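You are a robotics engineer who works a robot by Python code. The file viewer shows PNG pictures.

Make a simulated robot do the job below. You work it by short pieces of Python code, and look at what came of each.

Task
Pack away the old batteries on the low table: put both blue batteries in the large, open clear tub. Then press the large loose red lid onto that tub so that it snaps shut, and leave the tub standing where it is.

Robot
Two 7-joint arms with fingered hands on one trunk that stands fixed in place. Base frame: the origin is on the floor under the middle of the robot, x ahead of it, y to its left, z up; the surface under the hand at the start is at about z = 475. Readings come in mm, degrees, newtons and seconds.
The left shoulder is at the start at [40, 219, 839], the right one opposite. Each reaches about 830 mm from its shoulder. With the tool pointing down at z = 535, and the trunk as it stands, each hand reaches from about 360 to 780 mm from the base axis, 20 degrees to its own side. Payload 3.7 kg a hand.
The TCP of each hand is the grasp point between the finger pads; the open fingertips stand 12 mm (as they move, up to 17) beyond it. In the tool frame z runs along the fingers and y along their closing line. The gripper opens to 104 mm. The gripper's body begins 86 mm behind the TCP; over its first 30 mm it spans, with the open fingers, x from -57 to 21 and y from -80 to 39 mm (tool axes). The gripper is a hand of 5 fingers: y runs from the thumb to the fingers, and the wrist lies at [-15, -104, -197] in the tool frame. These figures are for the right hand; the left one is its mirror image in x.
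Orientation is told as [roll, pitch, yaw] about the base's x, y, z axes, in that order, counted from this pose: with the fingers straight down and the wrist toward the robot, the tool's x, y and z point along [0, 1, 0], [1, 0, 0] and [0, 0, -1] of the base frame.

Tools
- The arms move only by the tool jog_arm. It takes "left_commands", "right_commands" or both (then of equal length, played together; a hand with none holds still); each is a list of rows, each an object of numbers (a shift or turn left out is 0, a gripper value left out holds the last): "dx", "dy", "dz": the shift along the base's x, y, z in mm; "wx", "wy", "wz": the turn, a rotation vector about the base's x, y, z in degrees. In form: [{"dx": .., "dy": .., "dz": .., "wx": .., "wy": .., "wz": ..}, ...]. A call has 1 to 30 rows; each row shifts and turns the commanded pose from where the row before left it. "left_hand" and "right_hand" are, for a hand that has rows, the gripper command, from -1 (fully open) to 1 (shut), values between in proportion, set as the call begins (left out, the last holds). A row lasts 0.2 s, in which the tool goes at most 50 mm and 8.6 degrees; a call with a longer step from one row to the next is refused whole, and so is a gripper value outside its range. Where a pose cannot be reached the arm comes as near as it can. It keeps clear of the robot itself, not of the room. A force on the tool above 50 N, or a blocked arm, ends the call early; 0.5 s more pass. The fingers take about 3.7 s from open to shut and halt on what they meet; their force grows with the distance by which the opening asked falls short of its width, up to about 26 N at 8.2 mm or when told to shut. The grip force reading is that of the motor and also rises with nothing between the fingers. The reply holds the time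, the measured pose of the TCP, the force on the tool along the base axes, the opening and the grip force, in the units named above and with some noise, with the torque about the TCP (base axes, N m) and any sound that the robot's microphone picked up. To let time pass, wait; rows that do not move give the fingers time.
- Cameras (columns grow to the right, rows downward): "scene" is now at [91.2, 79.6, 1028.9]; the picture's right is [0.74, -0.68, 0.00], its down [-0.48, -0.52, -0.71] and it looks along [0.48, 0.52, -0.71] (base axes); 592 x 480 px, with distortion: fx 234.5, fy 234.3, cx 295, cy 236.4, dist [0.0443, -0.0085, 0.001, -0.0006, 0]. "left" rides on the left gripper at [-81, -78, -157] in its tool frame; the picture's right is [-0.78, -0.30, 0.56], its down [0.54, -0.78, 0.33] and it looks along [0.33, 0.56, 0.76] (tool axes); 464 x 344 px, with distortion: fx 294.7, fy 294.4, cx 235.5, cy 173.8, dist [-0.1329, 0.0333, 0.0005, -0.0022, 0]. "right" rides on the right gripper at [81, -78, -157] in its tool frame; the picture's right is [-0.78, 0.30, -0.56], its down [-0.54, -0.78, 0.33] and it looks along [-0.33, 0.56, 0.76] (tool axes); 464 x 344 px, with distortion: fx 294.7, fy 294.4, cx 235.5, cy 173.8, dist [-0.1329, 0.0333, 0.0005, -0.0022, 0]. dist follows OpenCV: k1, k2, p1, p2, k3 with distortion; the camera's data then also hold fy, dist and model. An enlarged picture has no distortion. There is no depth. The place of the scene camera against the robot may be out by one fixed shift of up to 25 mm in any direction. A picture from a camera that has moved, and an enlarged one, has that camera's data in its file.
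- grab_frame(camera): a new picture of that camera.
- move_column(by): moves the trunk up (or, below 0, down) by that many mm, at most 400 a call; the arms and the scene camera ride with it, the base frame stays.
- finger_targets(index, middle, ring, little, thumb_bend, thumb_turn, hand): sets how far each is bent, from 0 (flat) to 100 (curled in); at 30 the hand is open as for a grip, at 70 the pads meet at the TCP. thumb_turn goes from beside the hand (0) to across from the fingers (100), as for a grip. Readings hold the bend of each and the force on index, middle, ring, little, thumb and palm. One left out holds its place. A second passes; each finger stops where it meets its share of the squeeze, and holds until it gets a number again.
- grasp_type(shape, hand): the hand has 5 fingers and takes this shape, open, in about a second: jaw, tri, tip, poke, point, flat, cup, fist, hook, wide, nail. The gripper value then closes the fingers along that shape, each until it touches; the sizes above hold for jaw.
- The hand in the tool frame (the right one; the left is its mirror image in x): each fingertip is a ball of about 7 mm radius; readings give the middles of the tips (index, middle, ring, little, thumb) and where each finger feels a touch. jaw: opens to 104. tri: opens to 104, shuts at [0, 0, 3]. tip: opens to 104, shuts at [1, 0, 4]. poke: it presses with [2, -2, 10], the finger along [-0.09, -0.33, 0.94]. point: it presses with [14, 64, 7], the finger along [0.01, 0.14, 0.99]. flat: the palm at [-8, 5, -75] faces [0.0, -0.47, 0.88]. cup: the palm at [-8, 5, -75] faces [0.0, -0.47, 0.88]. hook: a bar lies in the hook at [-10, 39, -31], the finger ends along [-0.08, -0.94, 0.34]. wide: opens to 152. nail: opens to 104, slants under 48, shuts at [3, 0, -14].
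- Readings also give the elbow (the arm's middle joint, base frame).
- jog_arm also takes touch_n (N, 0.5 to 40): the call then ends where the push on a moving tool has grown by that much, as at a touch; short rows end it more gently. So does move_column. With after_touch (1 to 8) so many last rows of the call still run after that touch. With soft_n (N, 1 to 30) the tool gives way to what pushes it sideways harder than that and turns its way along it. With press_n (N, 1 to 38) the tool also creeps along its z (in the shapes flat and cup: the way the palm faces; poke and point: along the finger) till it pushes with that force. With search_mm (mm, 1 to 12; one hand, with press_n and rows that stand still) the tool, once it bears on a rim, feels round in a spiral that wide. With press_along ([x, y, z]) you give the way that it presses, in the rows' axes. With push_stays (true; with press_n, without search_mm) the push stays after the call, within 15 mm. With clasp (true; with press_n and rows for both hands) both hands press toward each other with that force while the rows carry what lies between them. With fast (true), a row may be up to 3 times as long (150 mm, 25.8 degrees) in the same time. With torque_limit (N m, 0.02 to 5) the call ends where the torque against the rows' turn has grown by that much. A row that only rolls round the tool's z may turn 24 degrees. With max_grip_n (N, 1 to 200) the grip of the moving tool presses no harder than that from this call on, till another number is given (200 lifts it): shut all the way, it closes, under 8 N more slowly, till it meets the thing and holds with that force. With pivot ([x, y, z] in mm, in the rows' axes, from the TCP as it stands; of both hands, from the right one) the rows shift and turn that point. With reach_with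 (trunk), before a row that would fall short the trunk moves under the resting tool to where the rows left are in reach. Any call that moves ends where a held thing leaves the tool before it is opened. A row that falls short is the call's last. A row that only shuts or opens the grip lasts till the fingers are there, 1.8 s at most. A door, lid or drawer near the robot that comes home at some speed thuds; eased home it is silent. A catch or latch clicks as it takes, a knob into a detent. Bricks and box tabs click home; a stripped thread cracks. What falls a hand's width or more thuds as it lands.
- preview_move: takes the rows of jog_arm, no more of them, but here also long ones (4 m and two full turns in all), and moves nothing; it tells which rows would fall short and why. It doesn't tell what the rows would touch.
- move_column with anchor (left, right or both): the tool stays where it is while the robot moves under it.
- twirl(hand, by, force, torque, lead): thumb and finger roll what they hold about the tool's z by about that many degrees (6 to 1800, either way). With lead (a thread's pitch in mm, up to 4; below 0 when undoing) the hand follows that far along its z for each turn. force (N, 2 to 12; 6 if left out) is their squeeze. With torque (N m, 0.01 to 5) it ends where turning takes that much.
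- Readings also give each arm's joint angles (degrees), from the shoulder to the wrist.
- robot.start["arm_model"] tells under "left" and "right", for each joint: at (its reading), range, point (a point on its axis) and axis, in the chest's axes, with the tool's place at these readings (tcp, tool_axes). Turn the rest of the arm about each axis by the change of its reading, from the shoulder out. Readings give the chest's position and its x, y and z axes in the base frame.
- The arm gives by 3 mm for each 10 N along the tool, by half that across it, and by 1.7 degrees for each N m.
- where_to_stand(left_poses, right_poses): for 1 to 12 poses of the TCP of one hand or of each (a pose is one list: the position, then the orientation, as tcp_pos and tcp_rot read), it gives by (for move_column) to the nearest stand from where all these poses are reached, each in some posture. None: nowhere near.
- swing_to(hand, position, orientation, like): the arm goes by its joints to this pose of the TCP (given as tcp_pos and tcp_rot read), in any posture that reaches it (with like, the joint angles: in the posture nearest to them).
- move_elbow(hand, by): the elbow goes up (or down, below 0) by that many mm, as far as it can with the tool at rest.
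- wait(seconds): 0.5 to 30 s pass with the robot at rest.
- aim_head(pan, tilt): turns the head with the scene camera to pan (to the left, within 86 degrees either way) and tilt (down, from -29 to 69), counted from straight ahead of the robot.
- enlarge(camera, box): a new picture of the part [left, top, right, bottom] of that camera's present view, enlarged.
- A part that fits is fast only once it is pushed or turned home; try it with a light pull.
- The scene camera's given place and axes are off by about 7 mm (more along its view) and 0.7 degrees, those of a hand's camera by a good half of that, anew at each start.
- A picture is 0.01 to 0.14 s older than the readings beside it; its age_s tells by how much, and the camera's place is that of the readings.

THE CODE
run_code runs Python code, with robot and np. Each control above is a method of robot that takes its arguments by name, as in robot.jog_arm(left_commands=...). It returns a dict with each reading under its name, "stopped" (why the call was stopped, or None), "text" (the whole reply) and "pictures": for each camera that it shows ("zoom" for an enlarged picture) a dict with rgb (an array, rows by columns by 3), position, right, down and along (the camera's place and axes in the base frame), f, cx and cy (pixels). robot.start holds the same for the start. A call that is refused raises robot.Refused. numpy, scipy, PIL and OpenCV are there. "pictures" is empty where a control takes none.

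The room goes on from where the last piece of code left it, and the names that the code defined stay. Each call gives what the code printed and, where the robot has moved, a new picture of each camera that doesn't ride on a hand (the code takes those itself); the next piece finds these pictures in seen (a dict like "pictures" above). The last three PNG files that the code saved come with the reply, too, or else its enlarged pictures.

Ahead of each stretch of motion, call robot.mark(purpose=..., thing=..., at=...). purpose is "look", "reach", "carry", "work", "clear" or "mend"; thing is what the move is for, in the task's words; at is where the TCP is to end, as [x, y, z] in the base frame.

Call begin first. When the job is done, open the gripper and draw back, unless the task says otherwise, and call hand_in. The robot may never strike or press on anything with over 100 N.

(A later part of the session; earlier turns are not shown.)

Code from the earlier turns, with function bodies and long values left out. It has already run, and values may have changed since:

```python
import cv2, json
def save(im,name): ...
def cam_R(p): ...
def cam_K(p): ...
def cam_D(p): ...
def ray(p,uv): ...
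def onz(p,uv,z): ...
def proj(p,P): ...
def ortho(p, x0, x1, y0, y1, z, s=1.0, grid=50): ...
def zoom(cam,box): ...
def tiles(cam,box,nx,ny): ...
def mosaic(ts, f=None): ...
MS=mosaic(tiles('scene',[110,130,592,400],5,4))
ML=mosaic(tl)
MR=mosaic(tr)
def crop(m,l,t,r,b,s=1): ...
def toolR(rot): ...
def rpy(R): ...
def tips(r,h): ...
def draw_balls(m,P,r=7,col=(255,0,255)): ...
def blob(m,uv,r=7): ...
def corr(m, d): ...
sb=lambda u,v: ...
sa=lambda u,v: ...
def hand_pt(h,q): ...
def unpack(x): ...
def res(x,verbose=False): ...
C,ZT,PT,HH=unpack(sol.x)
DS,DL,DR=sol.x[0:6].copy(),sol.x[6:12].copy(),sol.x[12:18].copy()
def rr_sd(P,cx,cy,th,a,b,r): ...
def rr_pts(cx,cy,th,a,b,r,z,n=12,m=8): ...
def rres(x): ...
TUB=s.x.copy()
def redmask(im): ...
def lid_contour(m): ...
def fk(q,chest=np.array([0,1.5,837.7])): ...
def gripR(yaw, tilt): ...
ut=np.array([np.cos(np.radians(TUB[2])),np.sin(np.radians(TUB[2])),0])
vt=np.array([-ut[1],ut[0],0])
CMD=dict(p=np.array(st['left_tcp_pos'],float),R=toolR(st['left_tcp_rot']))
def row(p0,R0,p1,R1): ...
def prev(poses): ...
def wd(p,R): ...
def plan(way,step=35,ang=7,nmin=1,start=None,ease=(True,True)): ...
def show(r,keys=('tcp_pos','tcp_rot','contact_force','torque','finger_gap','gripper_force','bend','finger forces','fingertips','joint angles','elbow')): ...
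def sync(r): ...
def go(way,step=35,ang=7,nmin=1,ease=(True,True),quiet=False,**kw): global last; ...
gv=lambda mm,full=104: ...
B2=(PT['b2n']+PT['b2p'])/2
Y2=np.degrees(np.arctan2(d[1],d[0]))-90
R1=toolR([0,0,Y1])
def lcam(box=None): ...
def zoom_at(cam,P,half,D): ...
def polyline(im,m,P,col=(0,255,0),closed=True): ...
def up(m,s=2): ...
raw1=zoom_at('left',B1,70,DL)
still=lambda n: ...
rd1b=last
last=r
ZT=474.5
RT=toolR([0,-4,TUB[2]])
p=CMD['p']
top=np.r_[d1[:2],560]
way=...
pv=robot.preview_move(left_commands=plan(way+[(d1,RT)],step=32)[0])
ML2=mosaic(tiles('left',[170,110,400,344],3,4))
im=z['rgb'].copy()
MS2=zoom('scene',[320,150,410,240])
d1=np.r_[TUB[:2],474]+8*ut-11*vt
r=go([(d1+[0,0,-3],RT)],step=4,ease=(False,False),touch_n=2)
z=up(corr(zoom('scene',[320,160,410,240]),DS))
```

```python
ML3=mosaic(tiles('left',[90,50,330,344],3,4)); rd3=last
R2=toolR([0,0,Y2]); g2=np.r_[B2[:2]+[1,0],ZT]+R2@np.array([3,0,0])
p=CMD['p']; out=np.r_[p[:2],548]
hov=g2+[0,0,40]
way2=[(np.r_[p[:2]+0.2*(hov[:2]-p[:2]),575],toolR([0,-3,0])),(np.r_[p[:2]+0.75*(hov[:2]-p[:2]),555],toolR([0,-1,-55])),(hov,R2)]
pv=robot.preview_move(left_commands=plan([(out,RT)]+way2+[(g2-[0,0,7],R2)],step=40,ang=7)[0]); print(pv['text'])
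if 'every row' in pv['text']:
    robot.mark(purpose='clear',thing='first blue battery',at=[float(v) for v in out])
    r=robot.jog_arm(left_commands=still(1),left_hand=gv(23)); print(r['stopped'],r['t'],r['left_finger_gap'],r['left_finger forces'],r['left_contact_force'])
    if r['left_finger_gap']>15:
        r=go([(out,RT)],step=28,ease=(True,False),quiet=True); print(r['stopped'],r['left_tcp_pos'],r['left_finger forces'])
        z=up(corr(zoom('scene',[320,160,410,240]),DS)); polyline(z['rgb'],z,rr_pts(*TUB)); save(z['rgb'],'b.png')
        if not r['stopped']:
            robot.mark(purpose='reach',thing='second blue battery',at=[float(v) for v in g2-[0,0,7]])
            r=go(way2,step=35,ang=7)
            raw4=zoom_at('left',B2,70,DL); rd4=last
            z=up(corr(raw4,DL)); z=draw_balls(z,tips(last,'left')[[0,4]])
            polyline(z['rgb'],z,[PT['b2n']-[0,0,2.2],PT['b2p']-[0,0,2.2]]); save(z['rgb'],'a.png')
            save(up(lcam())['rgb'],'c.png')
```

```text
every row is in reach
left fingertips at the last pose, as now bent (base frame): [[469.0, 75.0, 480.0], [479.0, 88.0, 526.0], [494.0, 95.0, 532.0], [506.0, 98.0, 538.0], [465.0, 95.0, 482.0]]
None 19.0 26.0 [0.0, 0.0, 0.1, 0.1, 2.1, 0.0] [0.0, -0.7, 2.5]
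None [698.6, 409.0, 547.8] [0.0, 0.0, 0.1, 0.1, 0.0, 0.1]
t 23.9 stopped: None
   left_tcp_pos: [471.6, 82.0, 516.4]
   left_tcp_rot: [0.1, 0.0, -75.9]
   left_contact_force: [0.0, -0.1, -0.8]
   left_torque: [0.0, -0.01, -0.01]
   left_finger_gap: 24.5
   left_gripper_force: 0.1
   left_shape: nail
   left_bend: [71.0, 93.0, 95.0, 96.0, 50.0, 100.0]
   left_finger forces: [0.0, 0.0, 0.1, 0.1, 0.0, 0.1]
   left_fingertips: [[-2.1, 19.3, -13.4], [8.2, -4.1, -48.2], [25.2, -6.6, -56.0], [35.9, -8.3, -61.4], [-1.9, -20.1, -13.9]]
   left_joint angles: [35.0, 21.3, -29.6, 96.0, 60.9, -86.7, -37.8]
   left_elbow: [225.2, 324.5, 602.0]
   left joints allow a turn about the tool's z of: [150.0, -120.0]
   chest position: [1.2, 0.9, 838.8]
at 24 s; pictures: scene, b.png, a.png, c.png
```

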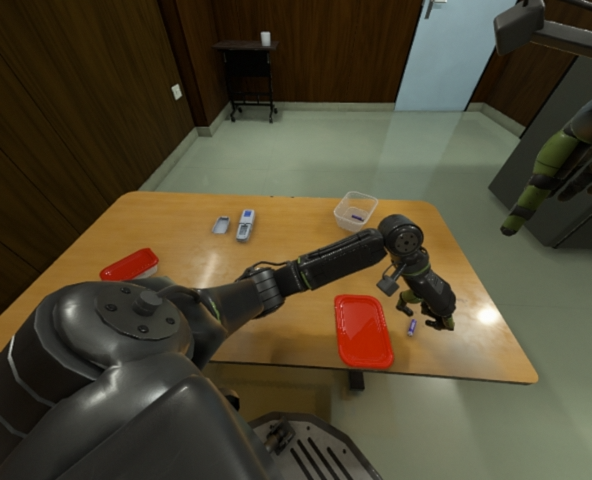

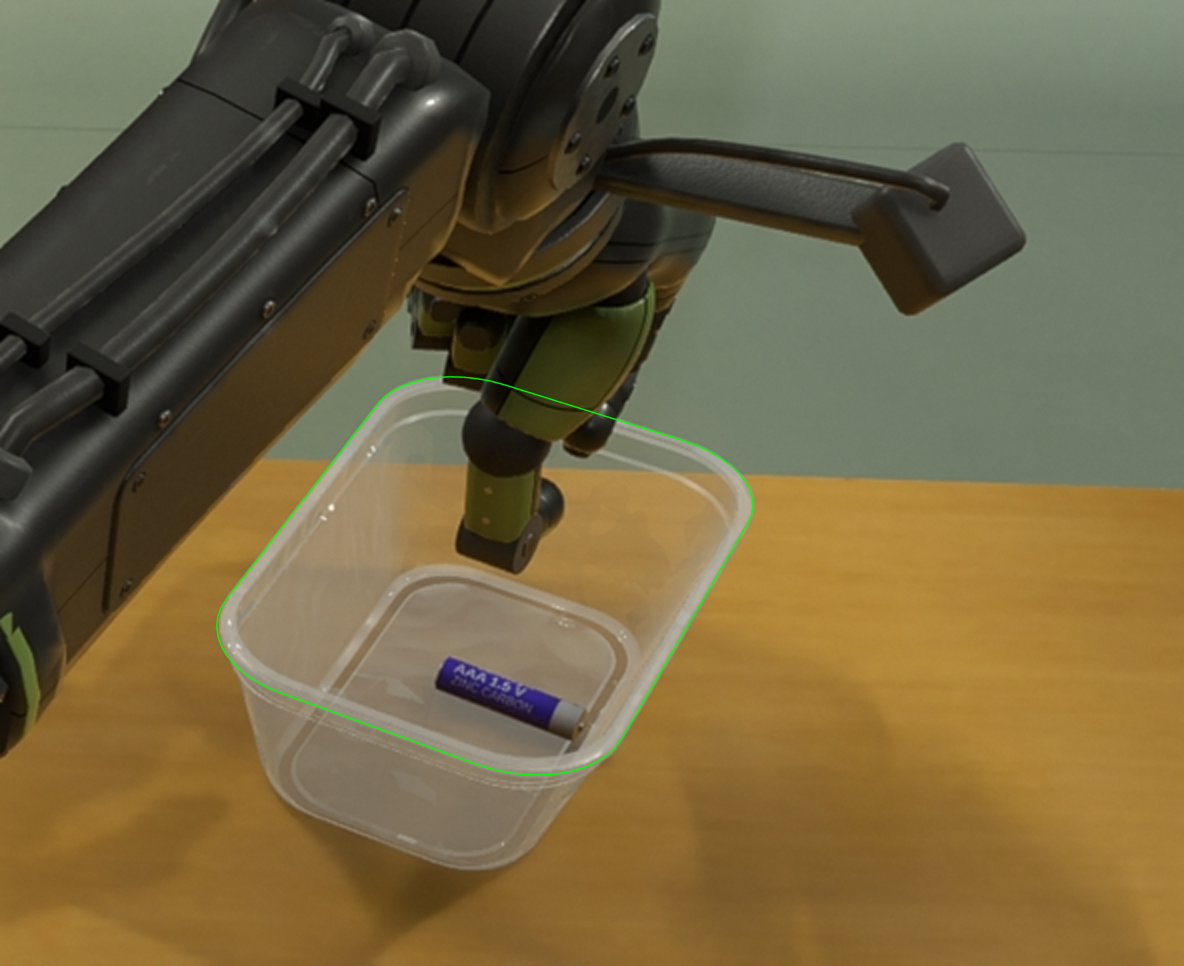

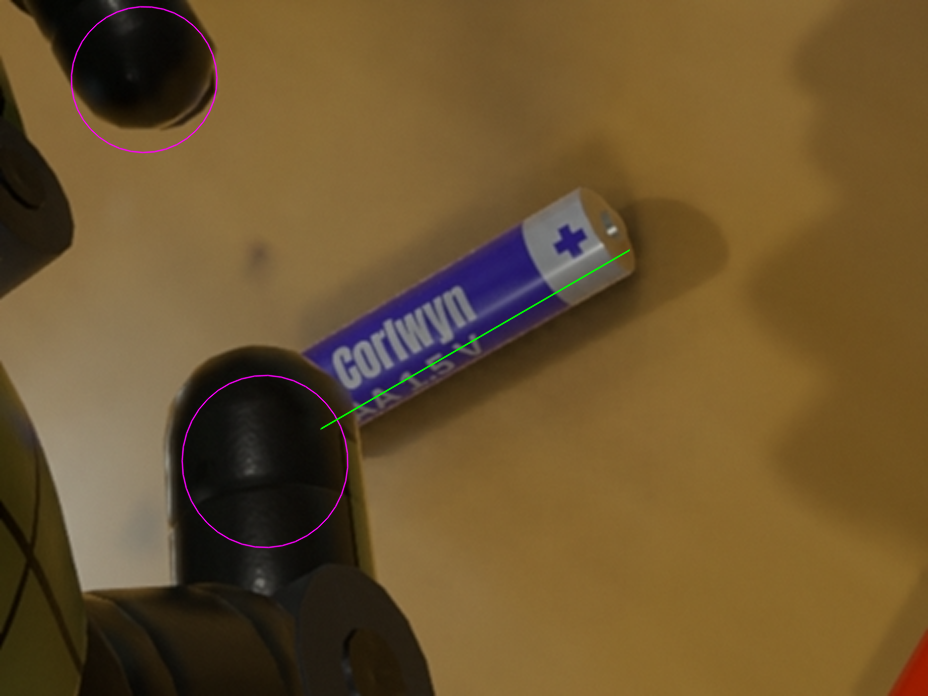

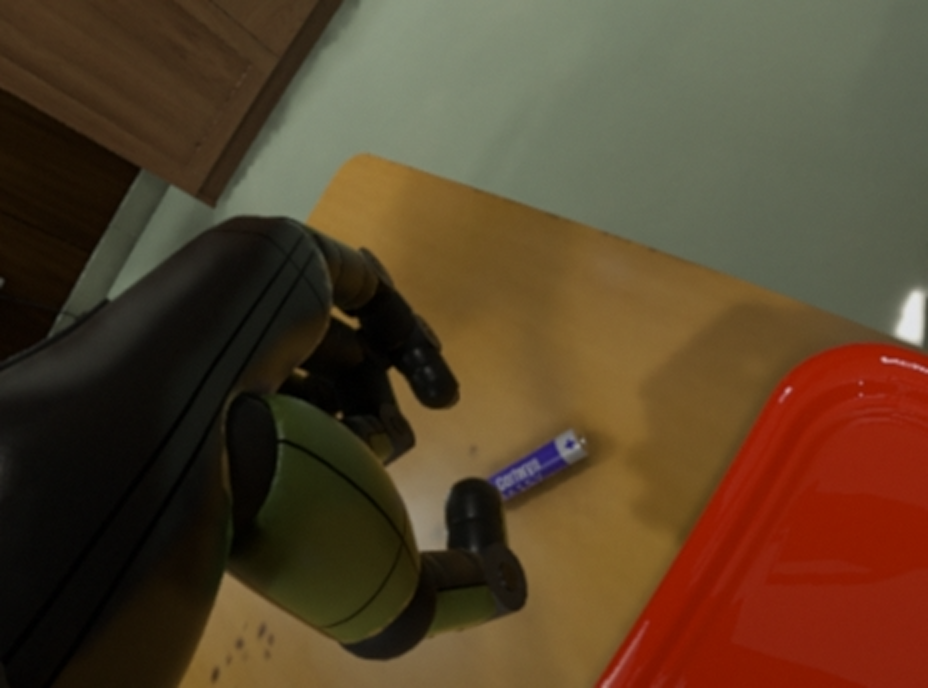

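```python
ML4=mosaic(tiles('left',[90,150,464,344],4,3))
MS4=mosaic(tiles('scene',[320,180,470,380],2,3))
z=up(corr(raw4,DL)); e=onz(z,[(608,228)],ZT+5.25)[0]
ax=R2[:,0]; c2=e+21.5*ax; print(e,c2,B2)
z=up(corr(raw1,DL)); e=onz(z,[(625,236)],ZT+5.25)[0]; c1=e+21.5*R1[:,0]; print('first, in tool frame at grasp',R1.T@(c1-np.array(rd1b['left_tcp_pos'])))
sync(last)
g2=np.r_[c2[:2],470.5]+R2@np.array([3,0.5,0]); print(g2)
r=go([(g2,R2)],step=20,quiet=True); print(r['left_tcp_pos'],r['left_contact_force'],r['left_elbow'])
r=robot.jog_arm(left_commands=still(4),press_n=3); last=r; show(r)
raw=zoom_at('left',B2,70,DL)
z=up(corr(raw,DL)); save(z['rgb'],'a.png')
```

```text
[450.16446217  73.47440862 479.75      ] [471.00859394  78.74433942 479.75      ] [468.66853466  81.57375927 481.99369004]
first, in tool frame at grasp [ -4.45259573  -0.26868895 -12.15      ]
[474.03963398  78.99493135 470.5       ]
[473.4, 81.0, 469.2] [0.9, 0.0, -0.1] [212.4, 321.5, 593.3]
t 26.2 stopped: None
   left_tcp_pos: [472.0, 79.2, 468.1]
   left_tcp_rot: [0.2, -0.1, -75.9]
   left_contact_force: [1.2, 1.0, 3.2]
   left_mean force: [0.06, 0.16, 1.31]
   left_torque: [-0.05, 0.0, 0.02]
   left_finger_gap: 24.4
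   left_gripper_force: 0.0
   left_shape: nail
   left_bend: [72.0, 93.0, 95.0, 96.0, 50.0, 100.0]
   left_finger forces: [2.4, 0.1, 0.0, 0.0, 0.2, 0.0]
   left_fingertips: [[-3.0, 19.3, -14.3], [8.2, -4.1, -48.2], [25.2, -6.6, -56.0], [35.9, -8.3, -61.4], [-2.2, -19.7, -15.0]]
   left_touch: [[-5.9, 16.0, -6.9], -, -, -, -]
   left_joint angles: [31.7, 20.6, -31.1, 90.9, 59.2, -80.7, -43.1]
   left_elbow: [212.7, 319.9, 589.9]
   left joints allow a turn about the tool's z of: [140.0, -110.0]
   chest position: [0.9, 0.9, 838.8]
at 26 s; pictures: scene, a.png
```

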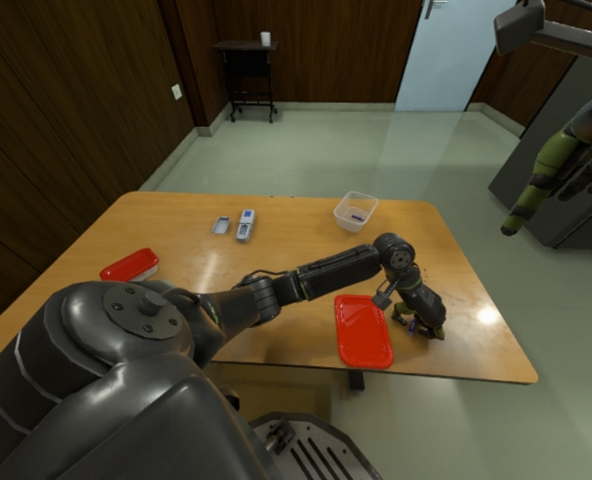

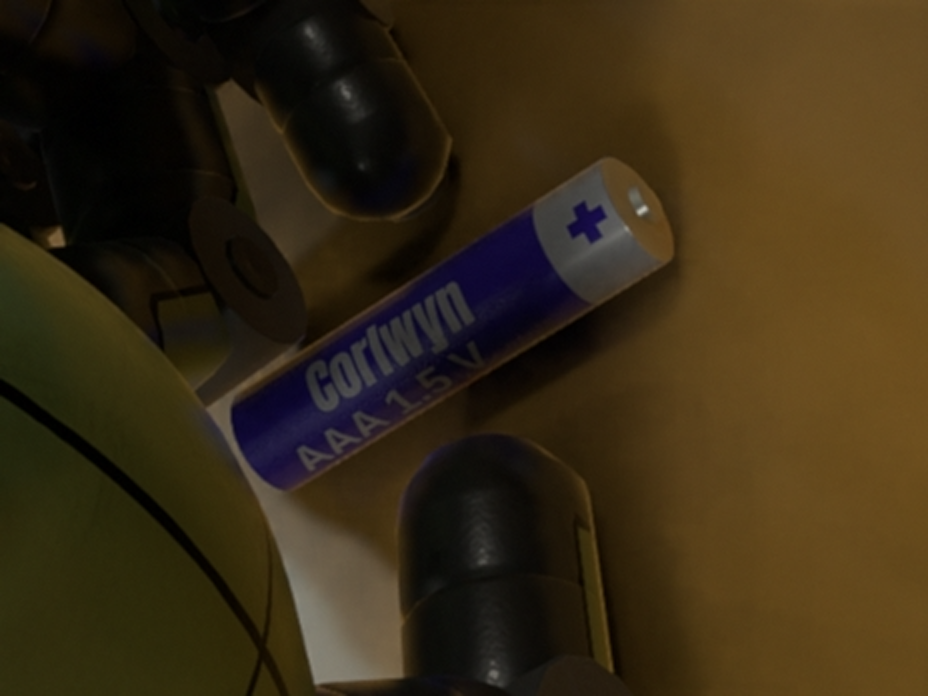

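```python
ML5=mosaic(tiles('left',[260,100,464,344],3,4)); rd5=last
r=robot.jog_arm(left_commands=still(1),press_n=3,max_grip_n=6,left_hand=1); last=r
print(r['stopped'],r['left_finger_gap'],r['left_finger forces'],r.get('left_touch'))
sync(last)
d2=np.r_[TUB[:2],481]-5*ut-11*vt
robot.mark(purpose='carry',thing='second blue battery',at=[float(v) for v in d2])
r=go([(CMD['p']+[0,0,24],CMD['R'])],step=8,ease=(False,False),quiet=True)
print(r['stopped'],r['left_finger_gap'],r['left_finger forces'],r.get('left_touch'))
tc=r.get('left_touch')
ok=(not r['stopped']) and tc and tc[0] and tc[4] and tc[0][1]-tc[4][1]>7 and r['left_finger forces'][0]>2
if ok:
    p=CMD['p']; top=np.r_[d2[:2],555]
    way=[(np.r_[p[:2]+0.25*(top[:2]-p[:2]),555],toolR([0,-1,-55])),(np.r_[p[:2]+0.7*(top[:2]-p[:2]),575],toolR([0,-3,-8])),(top,RT)]
    pv=robot.preview_move(left_commands=plan(way+[(d2,RT)],step=32)[0]); print(pv['text'])
    if 'every row' in pv['text']: r=go(way,step=32,ang=6.5)
save(up(lcam())['rgb'],'a.png')
z=up(corr(zoom('scene',[320,160,410,240]),DS)); polyline(z['rgb'],z,rr_pts(*TUB)); save(z['rgb'],'b.png')
```

```text
None 6.3 [8.8, 0.0, 0.0, 0.1, 6.1, 0.0] [[-5.0, 2.8, -10.7], None, None, None, [-3.1, -7.7, -13.6]]
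None 5.2 [5.4, 0.0, 0.1, 0.1, 5.1, 0.0] [[-3.3, 1.4, -12.4], None, None, None, [-2.6, -8.1, -12.7]]
every row is in reach
left fingertips at the last pose, as now bent (base frame): [[690.0, 399.0, 493.0], [676.0, 408.0, 537.0], [668.0, 423.0, 543.0], [663.0, 434.0, 548.0], [670.0, 394.0, 494.0]]
t 33.2 stopped: None
   left_tcp_pos: [683.7, 401.7, 549.0]
   left_tcp_rot: [-0.1, -3.9, 16.2]
   left_contact_force: [0.1, 0.3, -0.1]
   left_torque: [0.01, -0.05, 0.0]
   left_finger_gap: 4.4
   left_gripper_force: 6.3
   left_shape: nail
   left_bend: [76.0, 100.0, 100.0, 100.0, 50.0, 100.0]
   left_finger forces: [4.8, 0.0, 0.0, 0.1, 4.9, 0.1]
   left_fingertips: [[-4.4, 6.4, -14.0], [8.1, -2.2, -58.9], [26.0, -4.2, -65.1], [36.9, -5.8, -69.7], [-2.2, -14.8, -14.4]]
   left_touch: [[-2.8, 0.8, -11.6], -, -, -, [-2.5, -7.8, -13.2]]
   left_joint angles: [52.7, 26.2, -14.8, 55.4, 19.6, -65.6, 13.2]
   left_elbow: [279.1, 353.5, 684.4]
   left joints allow a turn about the tool's z of: [40.0, -60.0]
   chest position: [2.4, 1.4, 839.7]
at 33 s; pictures: scene, a.png, b.png
```

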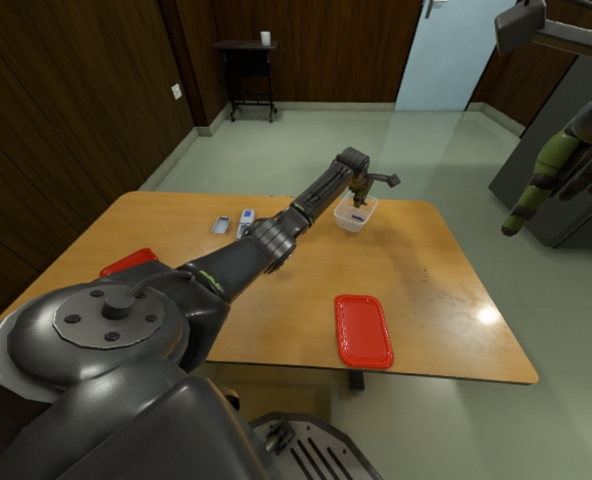

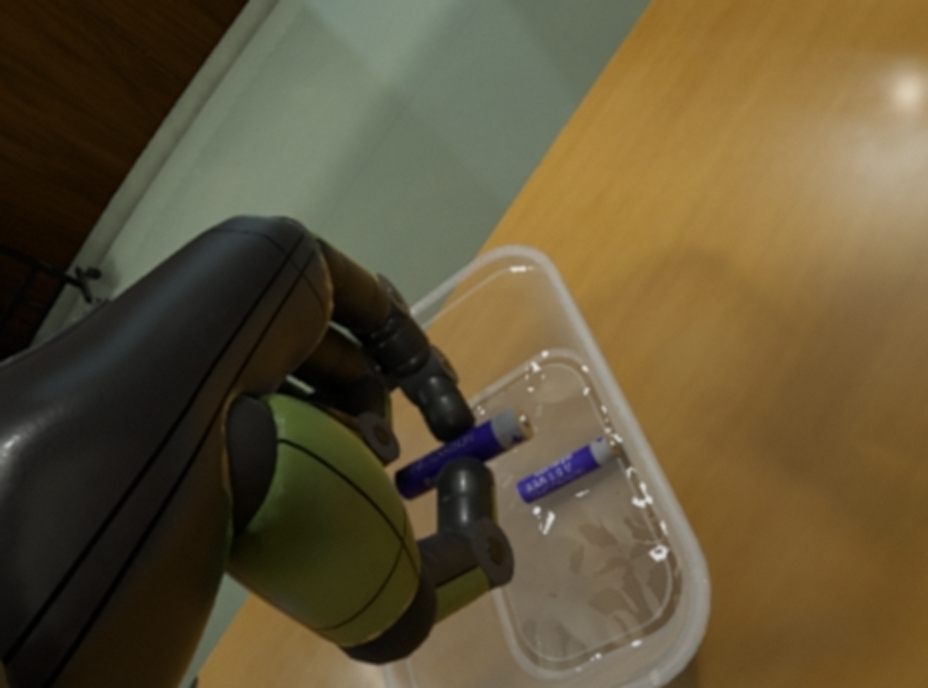

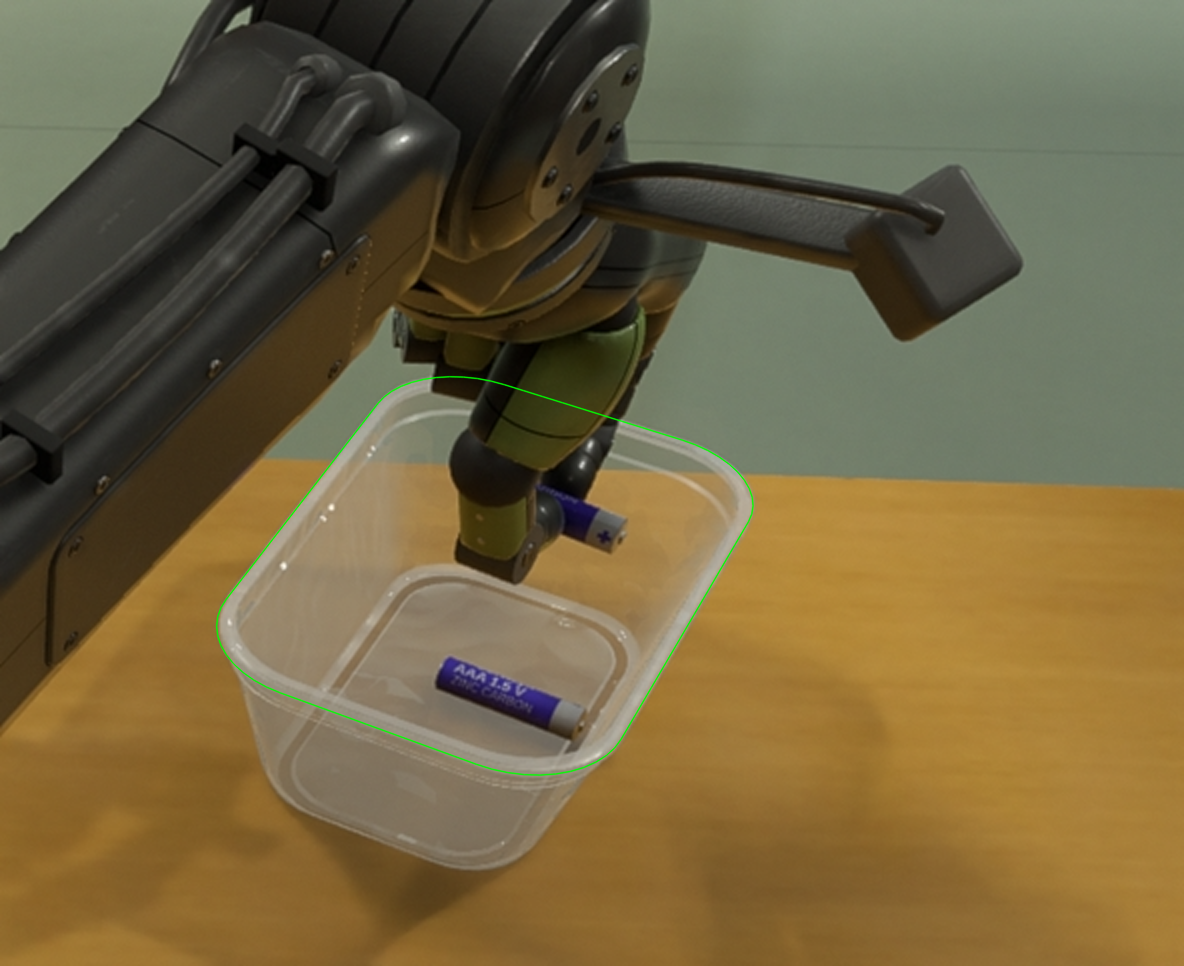

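```python
ML6=mosaic(tiles('left',[170,110,400,344],3,4)); rd6=last
sync(last)
d2=np.r_[TUB[:2],482]-4*ut-11*vt
r=go([(d2,RT)],step=20,quiet=True); print(r['stopped'],r['left_tcp_pos'],r['left_contact_force'],r['left_finger forces'])
save(up(lcam())['rgb'],'a.png')
if not r['stopped']:
    out=np.r_[CMD['p'][:2],556]
    robot.mark(purpose='clear',thing='second blue battery',at=[float(v) for v in out])
    r=robot.jog_arm(left_commands=still(1),left_hand=gv(20)); show(r)
    if r['left_finger_gap']>13:
        r=go([(out,RT)],step=28)
z=up(corr(zoom('scene',[320,160,410,240]),DS)); polyline(z['rgb'],z,rr_pts(*TUB)); save(z['rgb'],'b.png')
save(ML5['rgb'],'c.png')
```

```text
None [685.2, 403.2, 484.4] [0.0, 0.3, 0.5] [5.8, 0.0, 0.0, 0.0, 5.6, 0.0]
t 36.2 stopped: None
   left_tcp_pos: [685.2, 403.3, 484.8]
   left_tcp_rot: [0.2, -4.1, 16.5]
   left_contact_force: [-0.6, 0.2, 0.2]
   left_mean force: [0.15, 0.02, -0.08]
   left_torque: [0.0, -0.01, 0.03]
   left_finger_gap: 20.4
   left_gripper_force: 0.0
   left_shape: nail
   left_bend: [72.0, 94.0, 96.0, 98.0, 50.0, 100.0]
   left_finger forces: [0.1, 0.0, 0.1, 0.0, 0.0, 0.0]
   left_fingertips: [[-3.8, 18.0, -12.8], [7.6, -2.4, -47.9], [24.8, -7.4, -57.0], [37.4, -6.9, -64.3], [-2.6, -17.8, -15.1]]
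   left_joint angles: [50.1, 23.9, -15.1, 47.3, 18.0, -55.1, 13.2]
   left_elbow: [274.8, 340.2, 664.2]
   left joints allow a turn about the tool's z of: [30.0, -50.0]
   chest position: [2.4, 1.4, 839.7]
t 37.6 stopped: None
   left_tcp_pos: [683.4, 403.4, 559.2]
   left_tcp_rot: [0.2, -4.1, 16.5]
   left_contact_force: [-1.2, 0.0, 0.2]
   left_torque: [-0.01, 0.01, -0.03]
   left_finger_gap: 20.0
   left_gripper_force: 0.0
   left_shape: nail
   left_bend: [72.0, 93.0, 95.0, 96.0, 50.0, 100.0]
   left_finger forces: [0.1, 0.1, 0.0, 0.1, 0.0, 0.0]
   left_fingertips: [[-3.8, 18.0, -12.8], [8.7, -4.2, -48.2], [23.9, -7.1, -55.7], [36.2, -8.0, -62.1], [-2.6, -17.8, -15.1]]
   left_joint angles: [53.1, 26.2, -14.2, 56.3, 18.9, -66.8, 13.5]
   left_elbow: [280.4, 356.5, 682.1]
   left joints allow a turn about the tool's z of: [50.0, -60.0]
   chest position: [2.4, 1.4, 839.7]
at 38 s; pictures: scene, a.png, b.png, c.png
```

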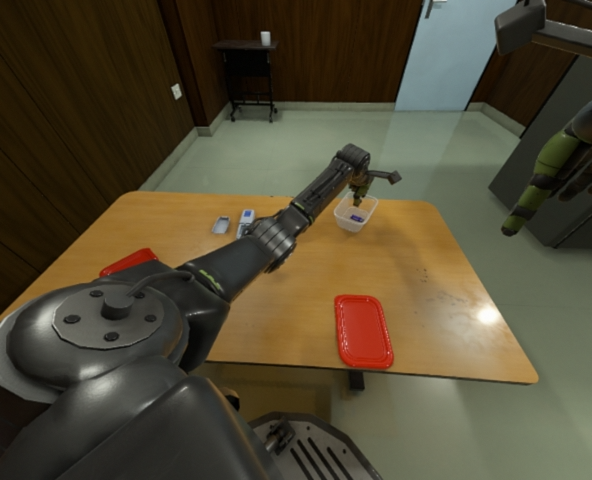

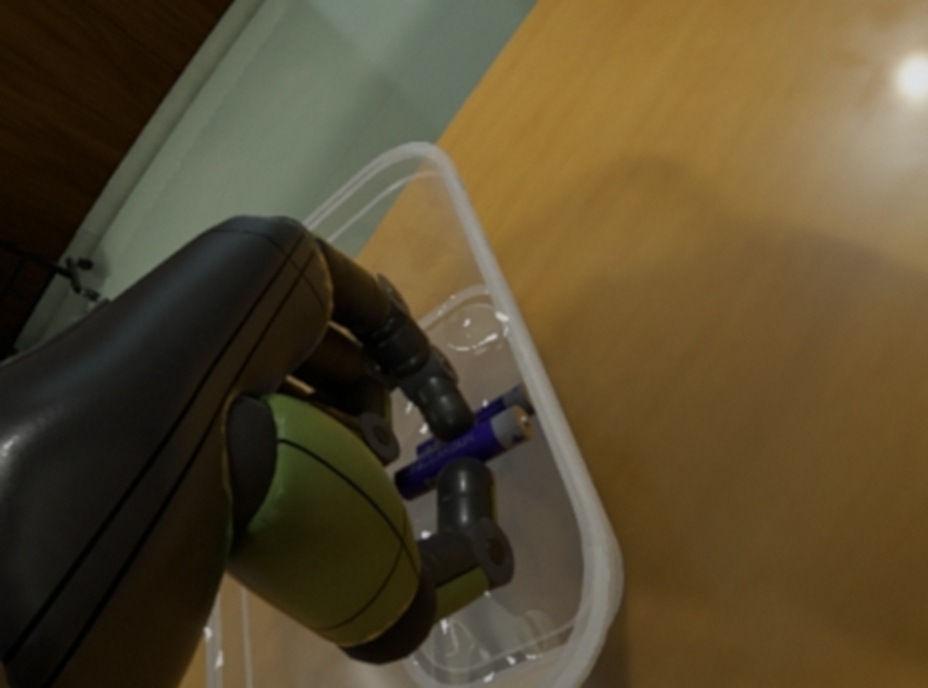

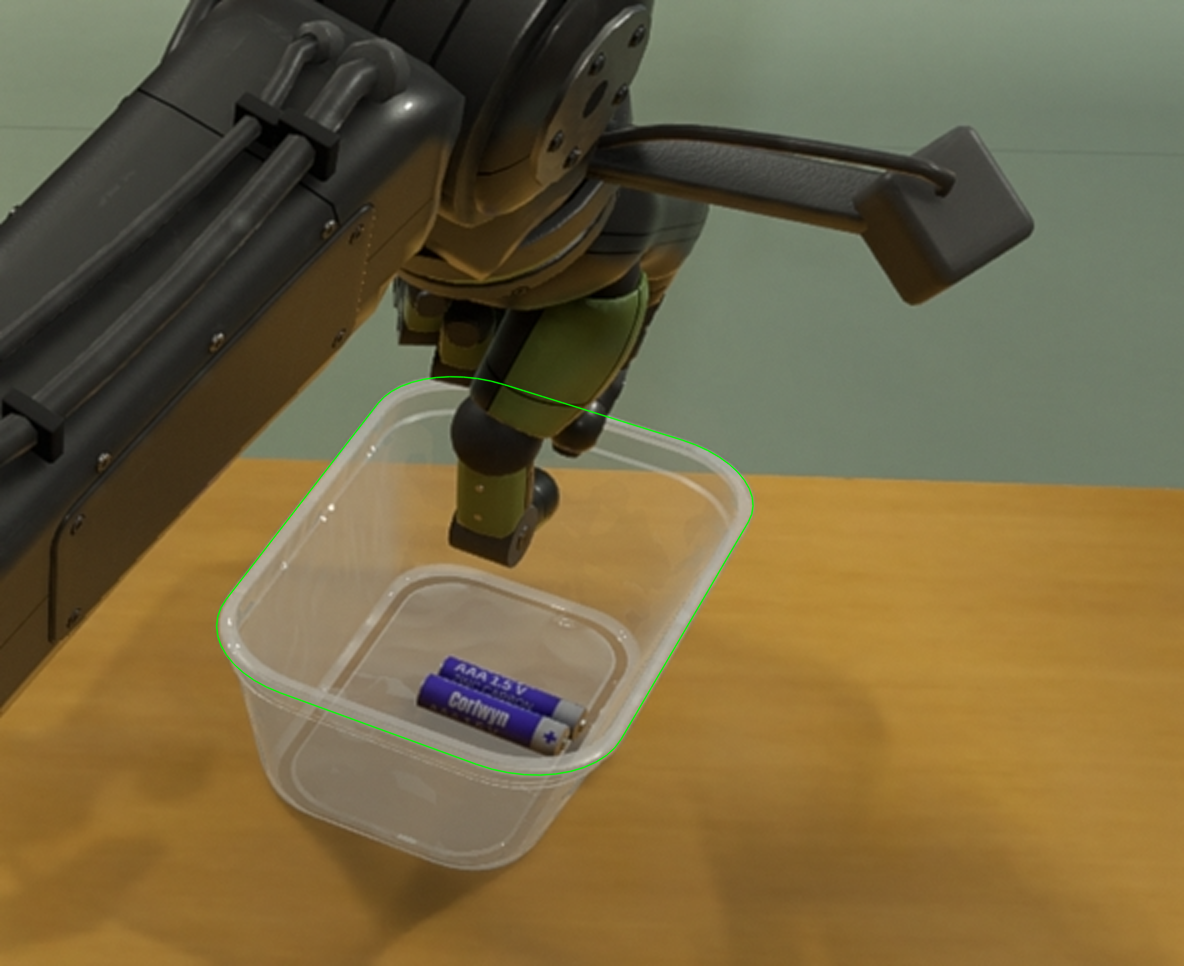

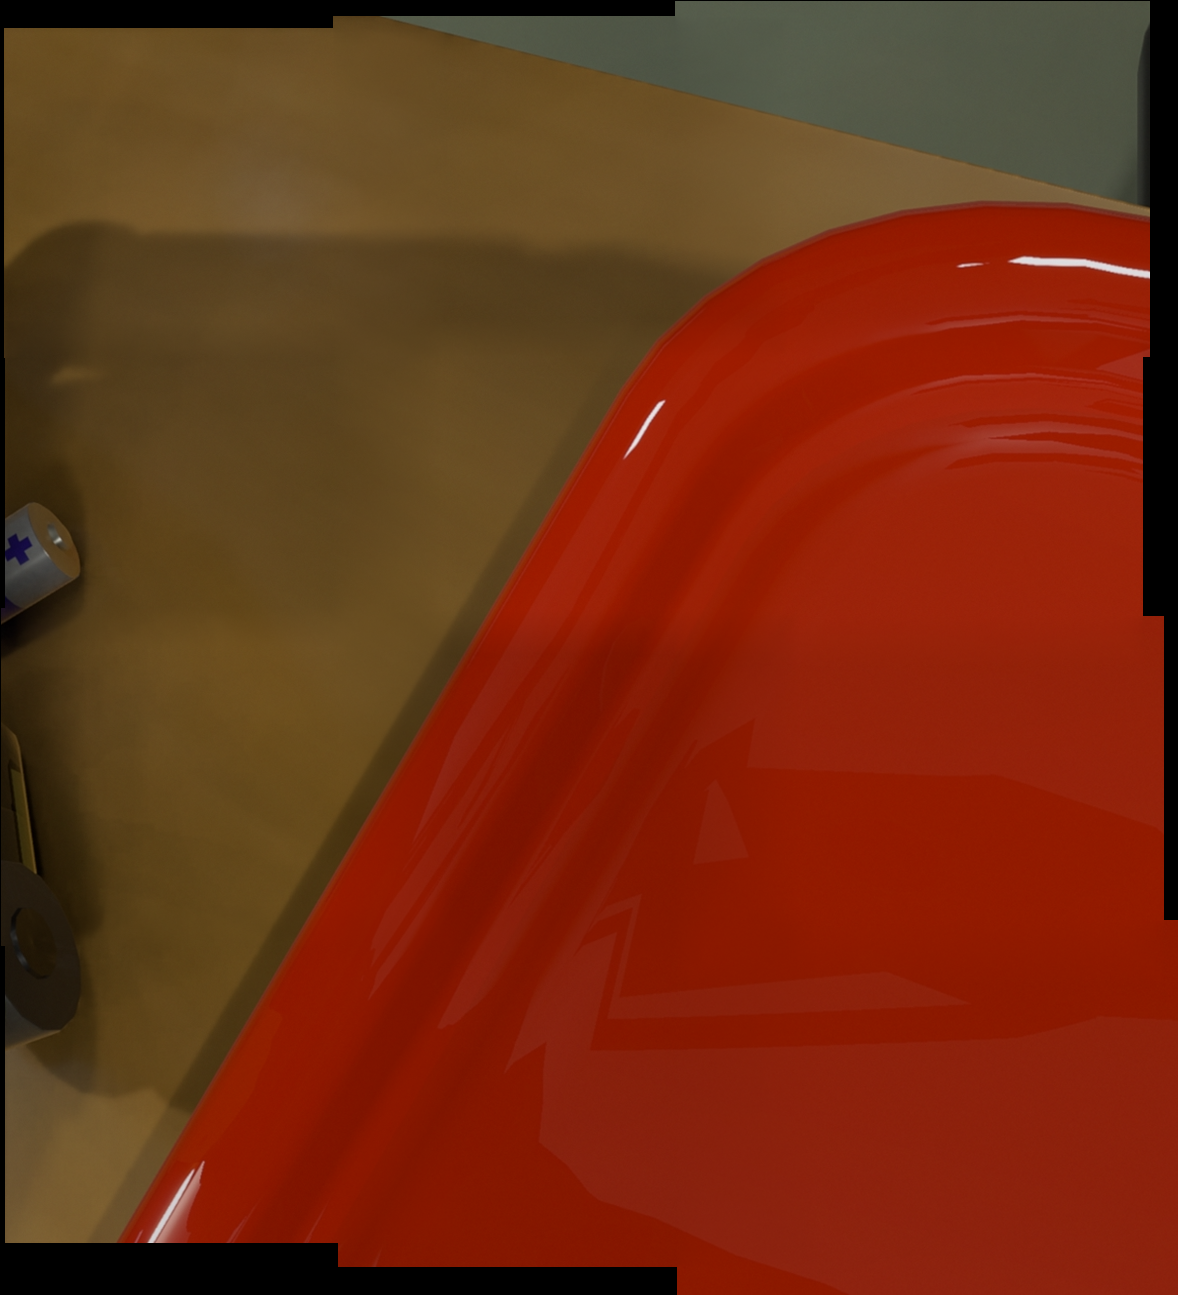

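```python
from scipy.ndimage import map_coordinates, gaussian_filter1d
def edge_pts(m,curve,wid,thr=0.5,minmag=2.0):
    # outermost strong edge across a closed 3D curve
    uv=proj(m,curve); t=np.roll(uv,-1,0)-np.roll(uv,1,0); t/=np.linalg.norm(t,axis=1,keepdims=True)+1e-9
    n=np.c_[t[:,1],-t[:,0]]; c=proj(m,curve.mean(0))[0]
    n*=np.sign(((uv-c)*n).sum(1))[:,None]
    im=cv2.GaussianBlur(m['rgb'].astype(np.float32),(0,0),1.0); H,W=im.shape[:2]; s=np.arange(-wid,wid+.01,0.5); out=[];idx=[]
    for i in range(len(uv)):
        q=uv[i]+s[:,None]*n[i]
        if q.min()<3 or q[:,0].max()>W-4 or q[:,1].max()>H-4: continue
        pr=np.stack([map_coordinates(im[...,k],[q[:,1],q[:,0]],order=1) for k in range(3)],1)
        if pr.sum(1).min()<150: continue
        g=np.linalg.norm(gaussian_filter1d(pr,1.5,axis=0,order=1),axis=1)*2
        pk=[j for j in range(1,len(s)-1) if g[j]>=g[j-1] and g[j]>g[j+1] and g[j]>max(minmag,thr*g.max())]
        if pk: out.append(q[pk[-1]]); idx.append(i)
    return np.array(out),np.array(idx)
def bead_sd(m,uv,x):
    # distance of the ray outside a bead (centre line cx,cy,th,a,b,r,z; radius rho), mm
    P=onz(m,uv,x[6]); d=ray(m,uv); s=rr_sd(P,*x[:6]); e=1e-3
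    nx=(rr_sd(P+[e,0,0],*x[:6])-s)/e; ny=(rr_sd(P+[0,e,0],*x[:6])-s)/e
    k=(d[:,0]*nx+d[:,1]*ny)/np.abs(d[:,2])
    return s/np.sqrt(1+k*k)-x[7]
def lid_sd(m,uv,x):
    # x: cx,cy,th,a,b,r,z0,h,rho
    top=bead_sd(m,uv,[x[0],x[1],x[2],x[3]-x[8],x[4]-x[8],x[5]-x[8],x[6]+x[7]-x[8],x[8]])
    bot=bead_sd(m,uv,[*x[:6],x[6],0])
    return np.minimum(top,bot)
ML7=mosaic(tiles('left',[170,110,400,344],3,4)); rd7=last
MS7=zoom('scene',[325,180,390,240])
TV=[('S',MS,6),('S',MS7,8),('L',ML,7),('R',MR,7),('L',ML2,28),('L',ML6,28),('L',ML7,28),('L',ML3,36)]
TE=[];ims=[]
for k,m,w in TV:
    z=corr(m,dict(S=DS,L=DL,R=DR)[k]); e,_=edge_pts(z,rr_pts(*TUB,n=8,m=10),w); TE.append(e)
    im=z['rgb'].copy()
    for q in e: cv2.circle(im,tuple(np.round(q).astype(int)),3,(0,255,0),-1)
    l,t=np.maximum(e.min(0)-30,0).astype(int); r_,b=(e.max(0)+30).astype(int)
    ims.append(cv2.resize(im[t:b,l:r_],(450,500),interpolation=cv2.INTER_AREA)); print(len(e))
save(np.vstack([np.hstack(ims[:4]),np.hstack(ims[4:])]),'a.png')
save(ML4['rgb'],'b.png')
```

```text
72
62
72
33
31
28
32
24
at 38 s; pictures: a.png, b.png
```

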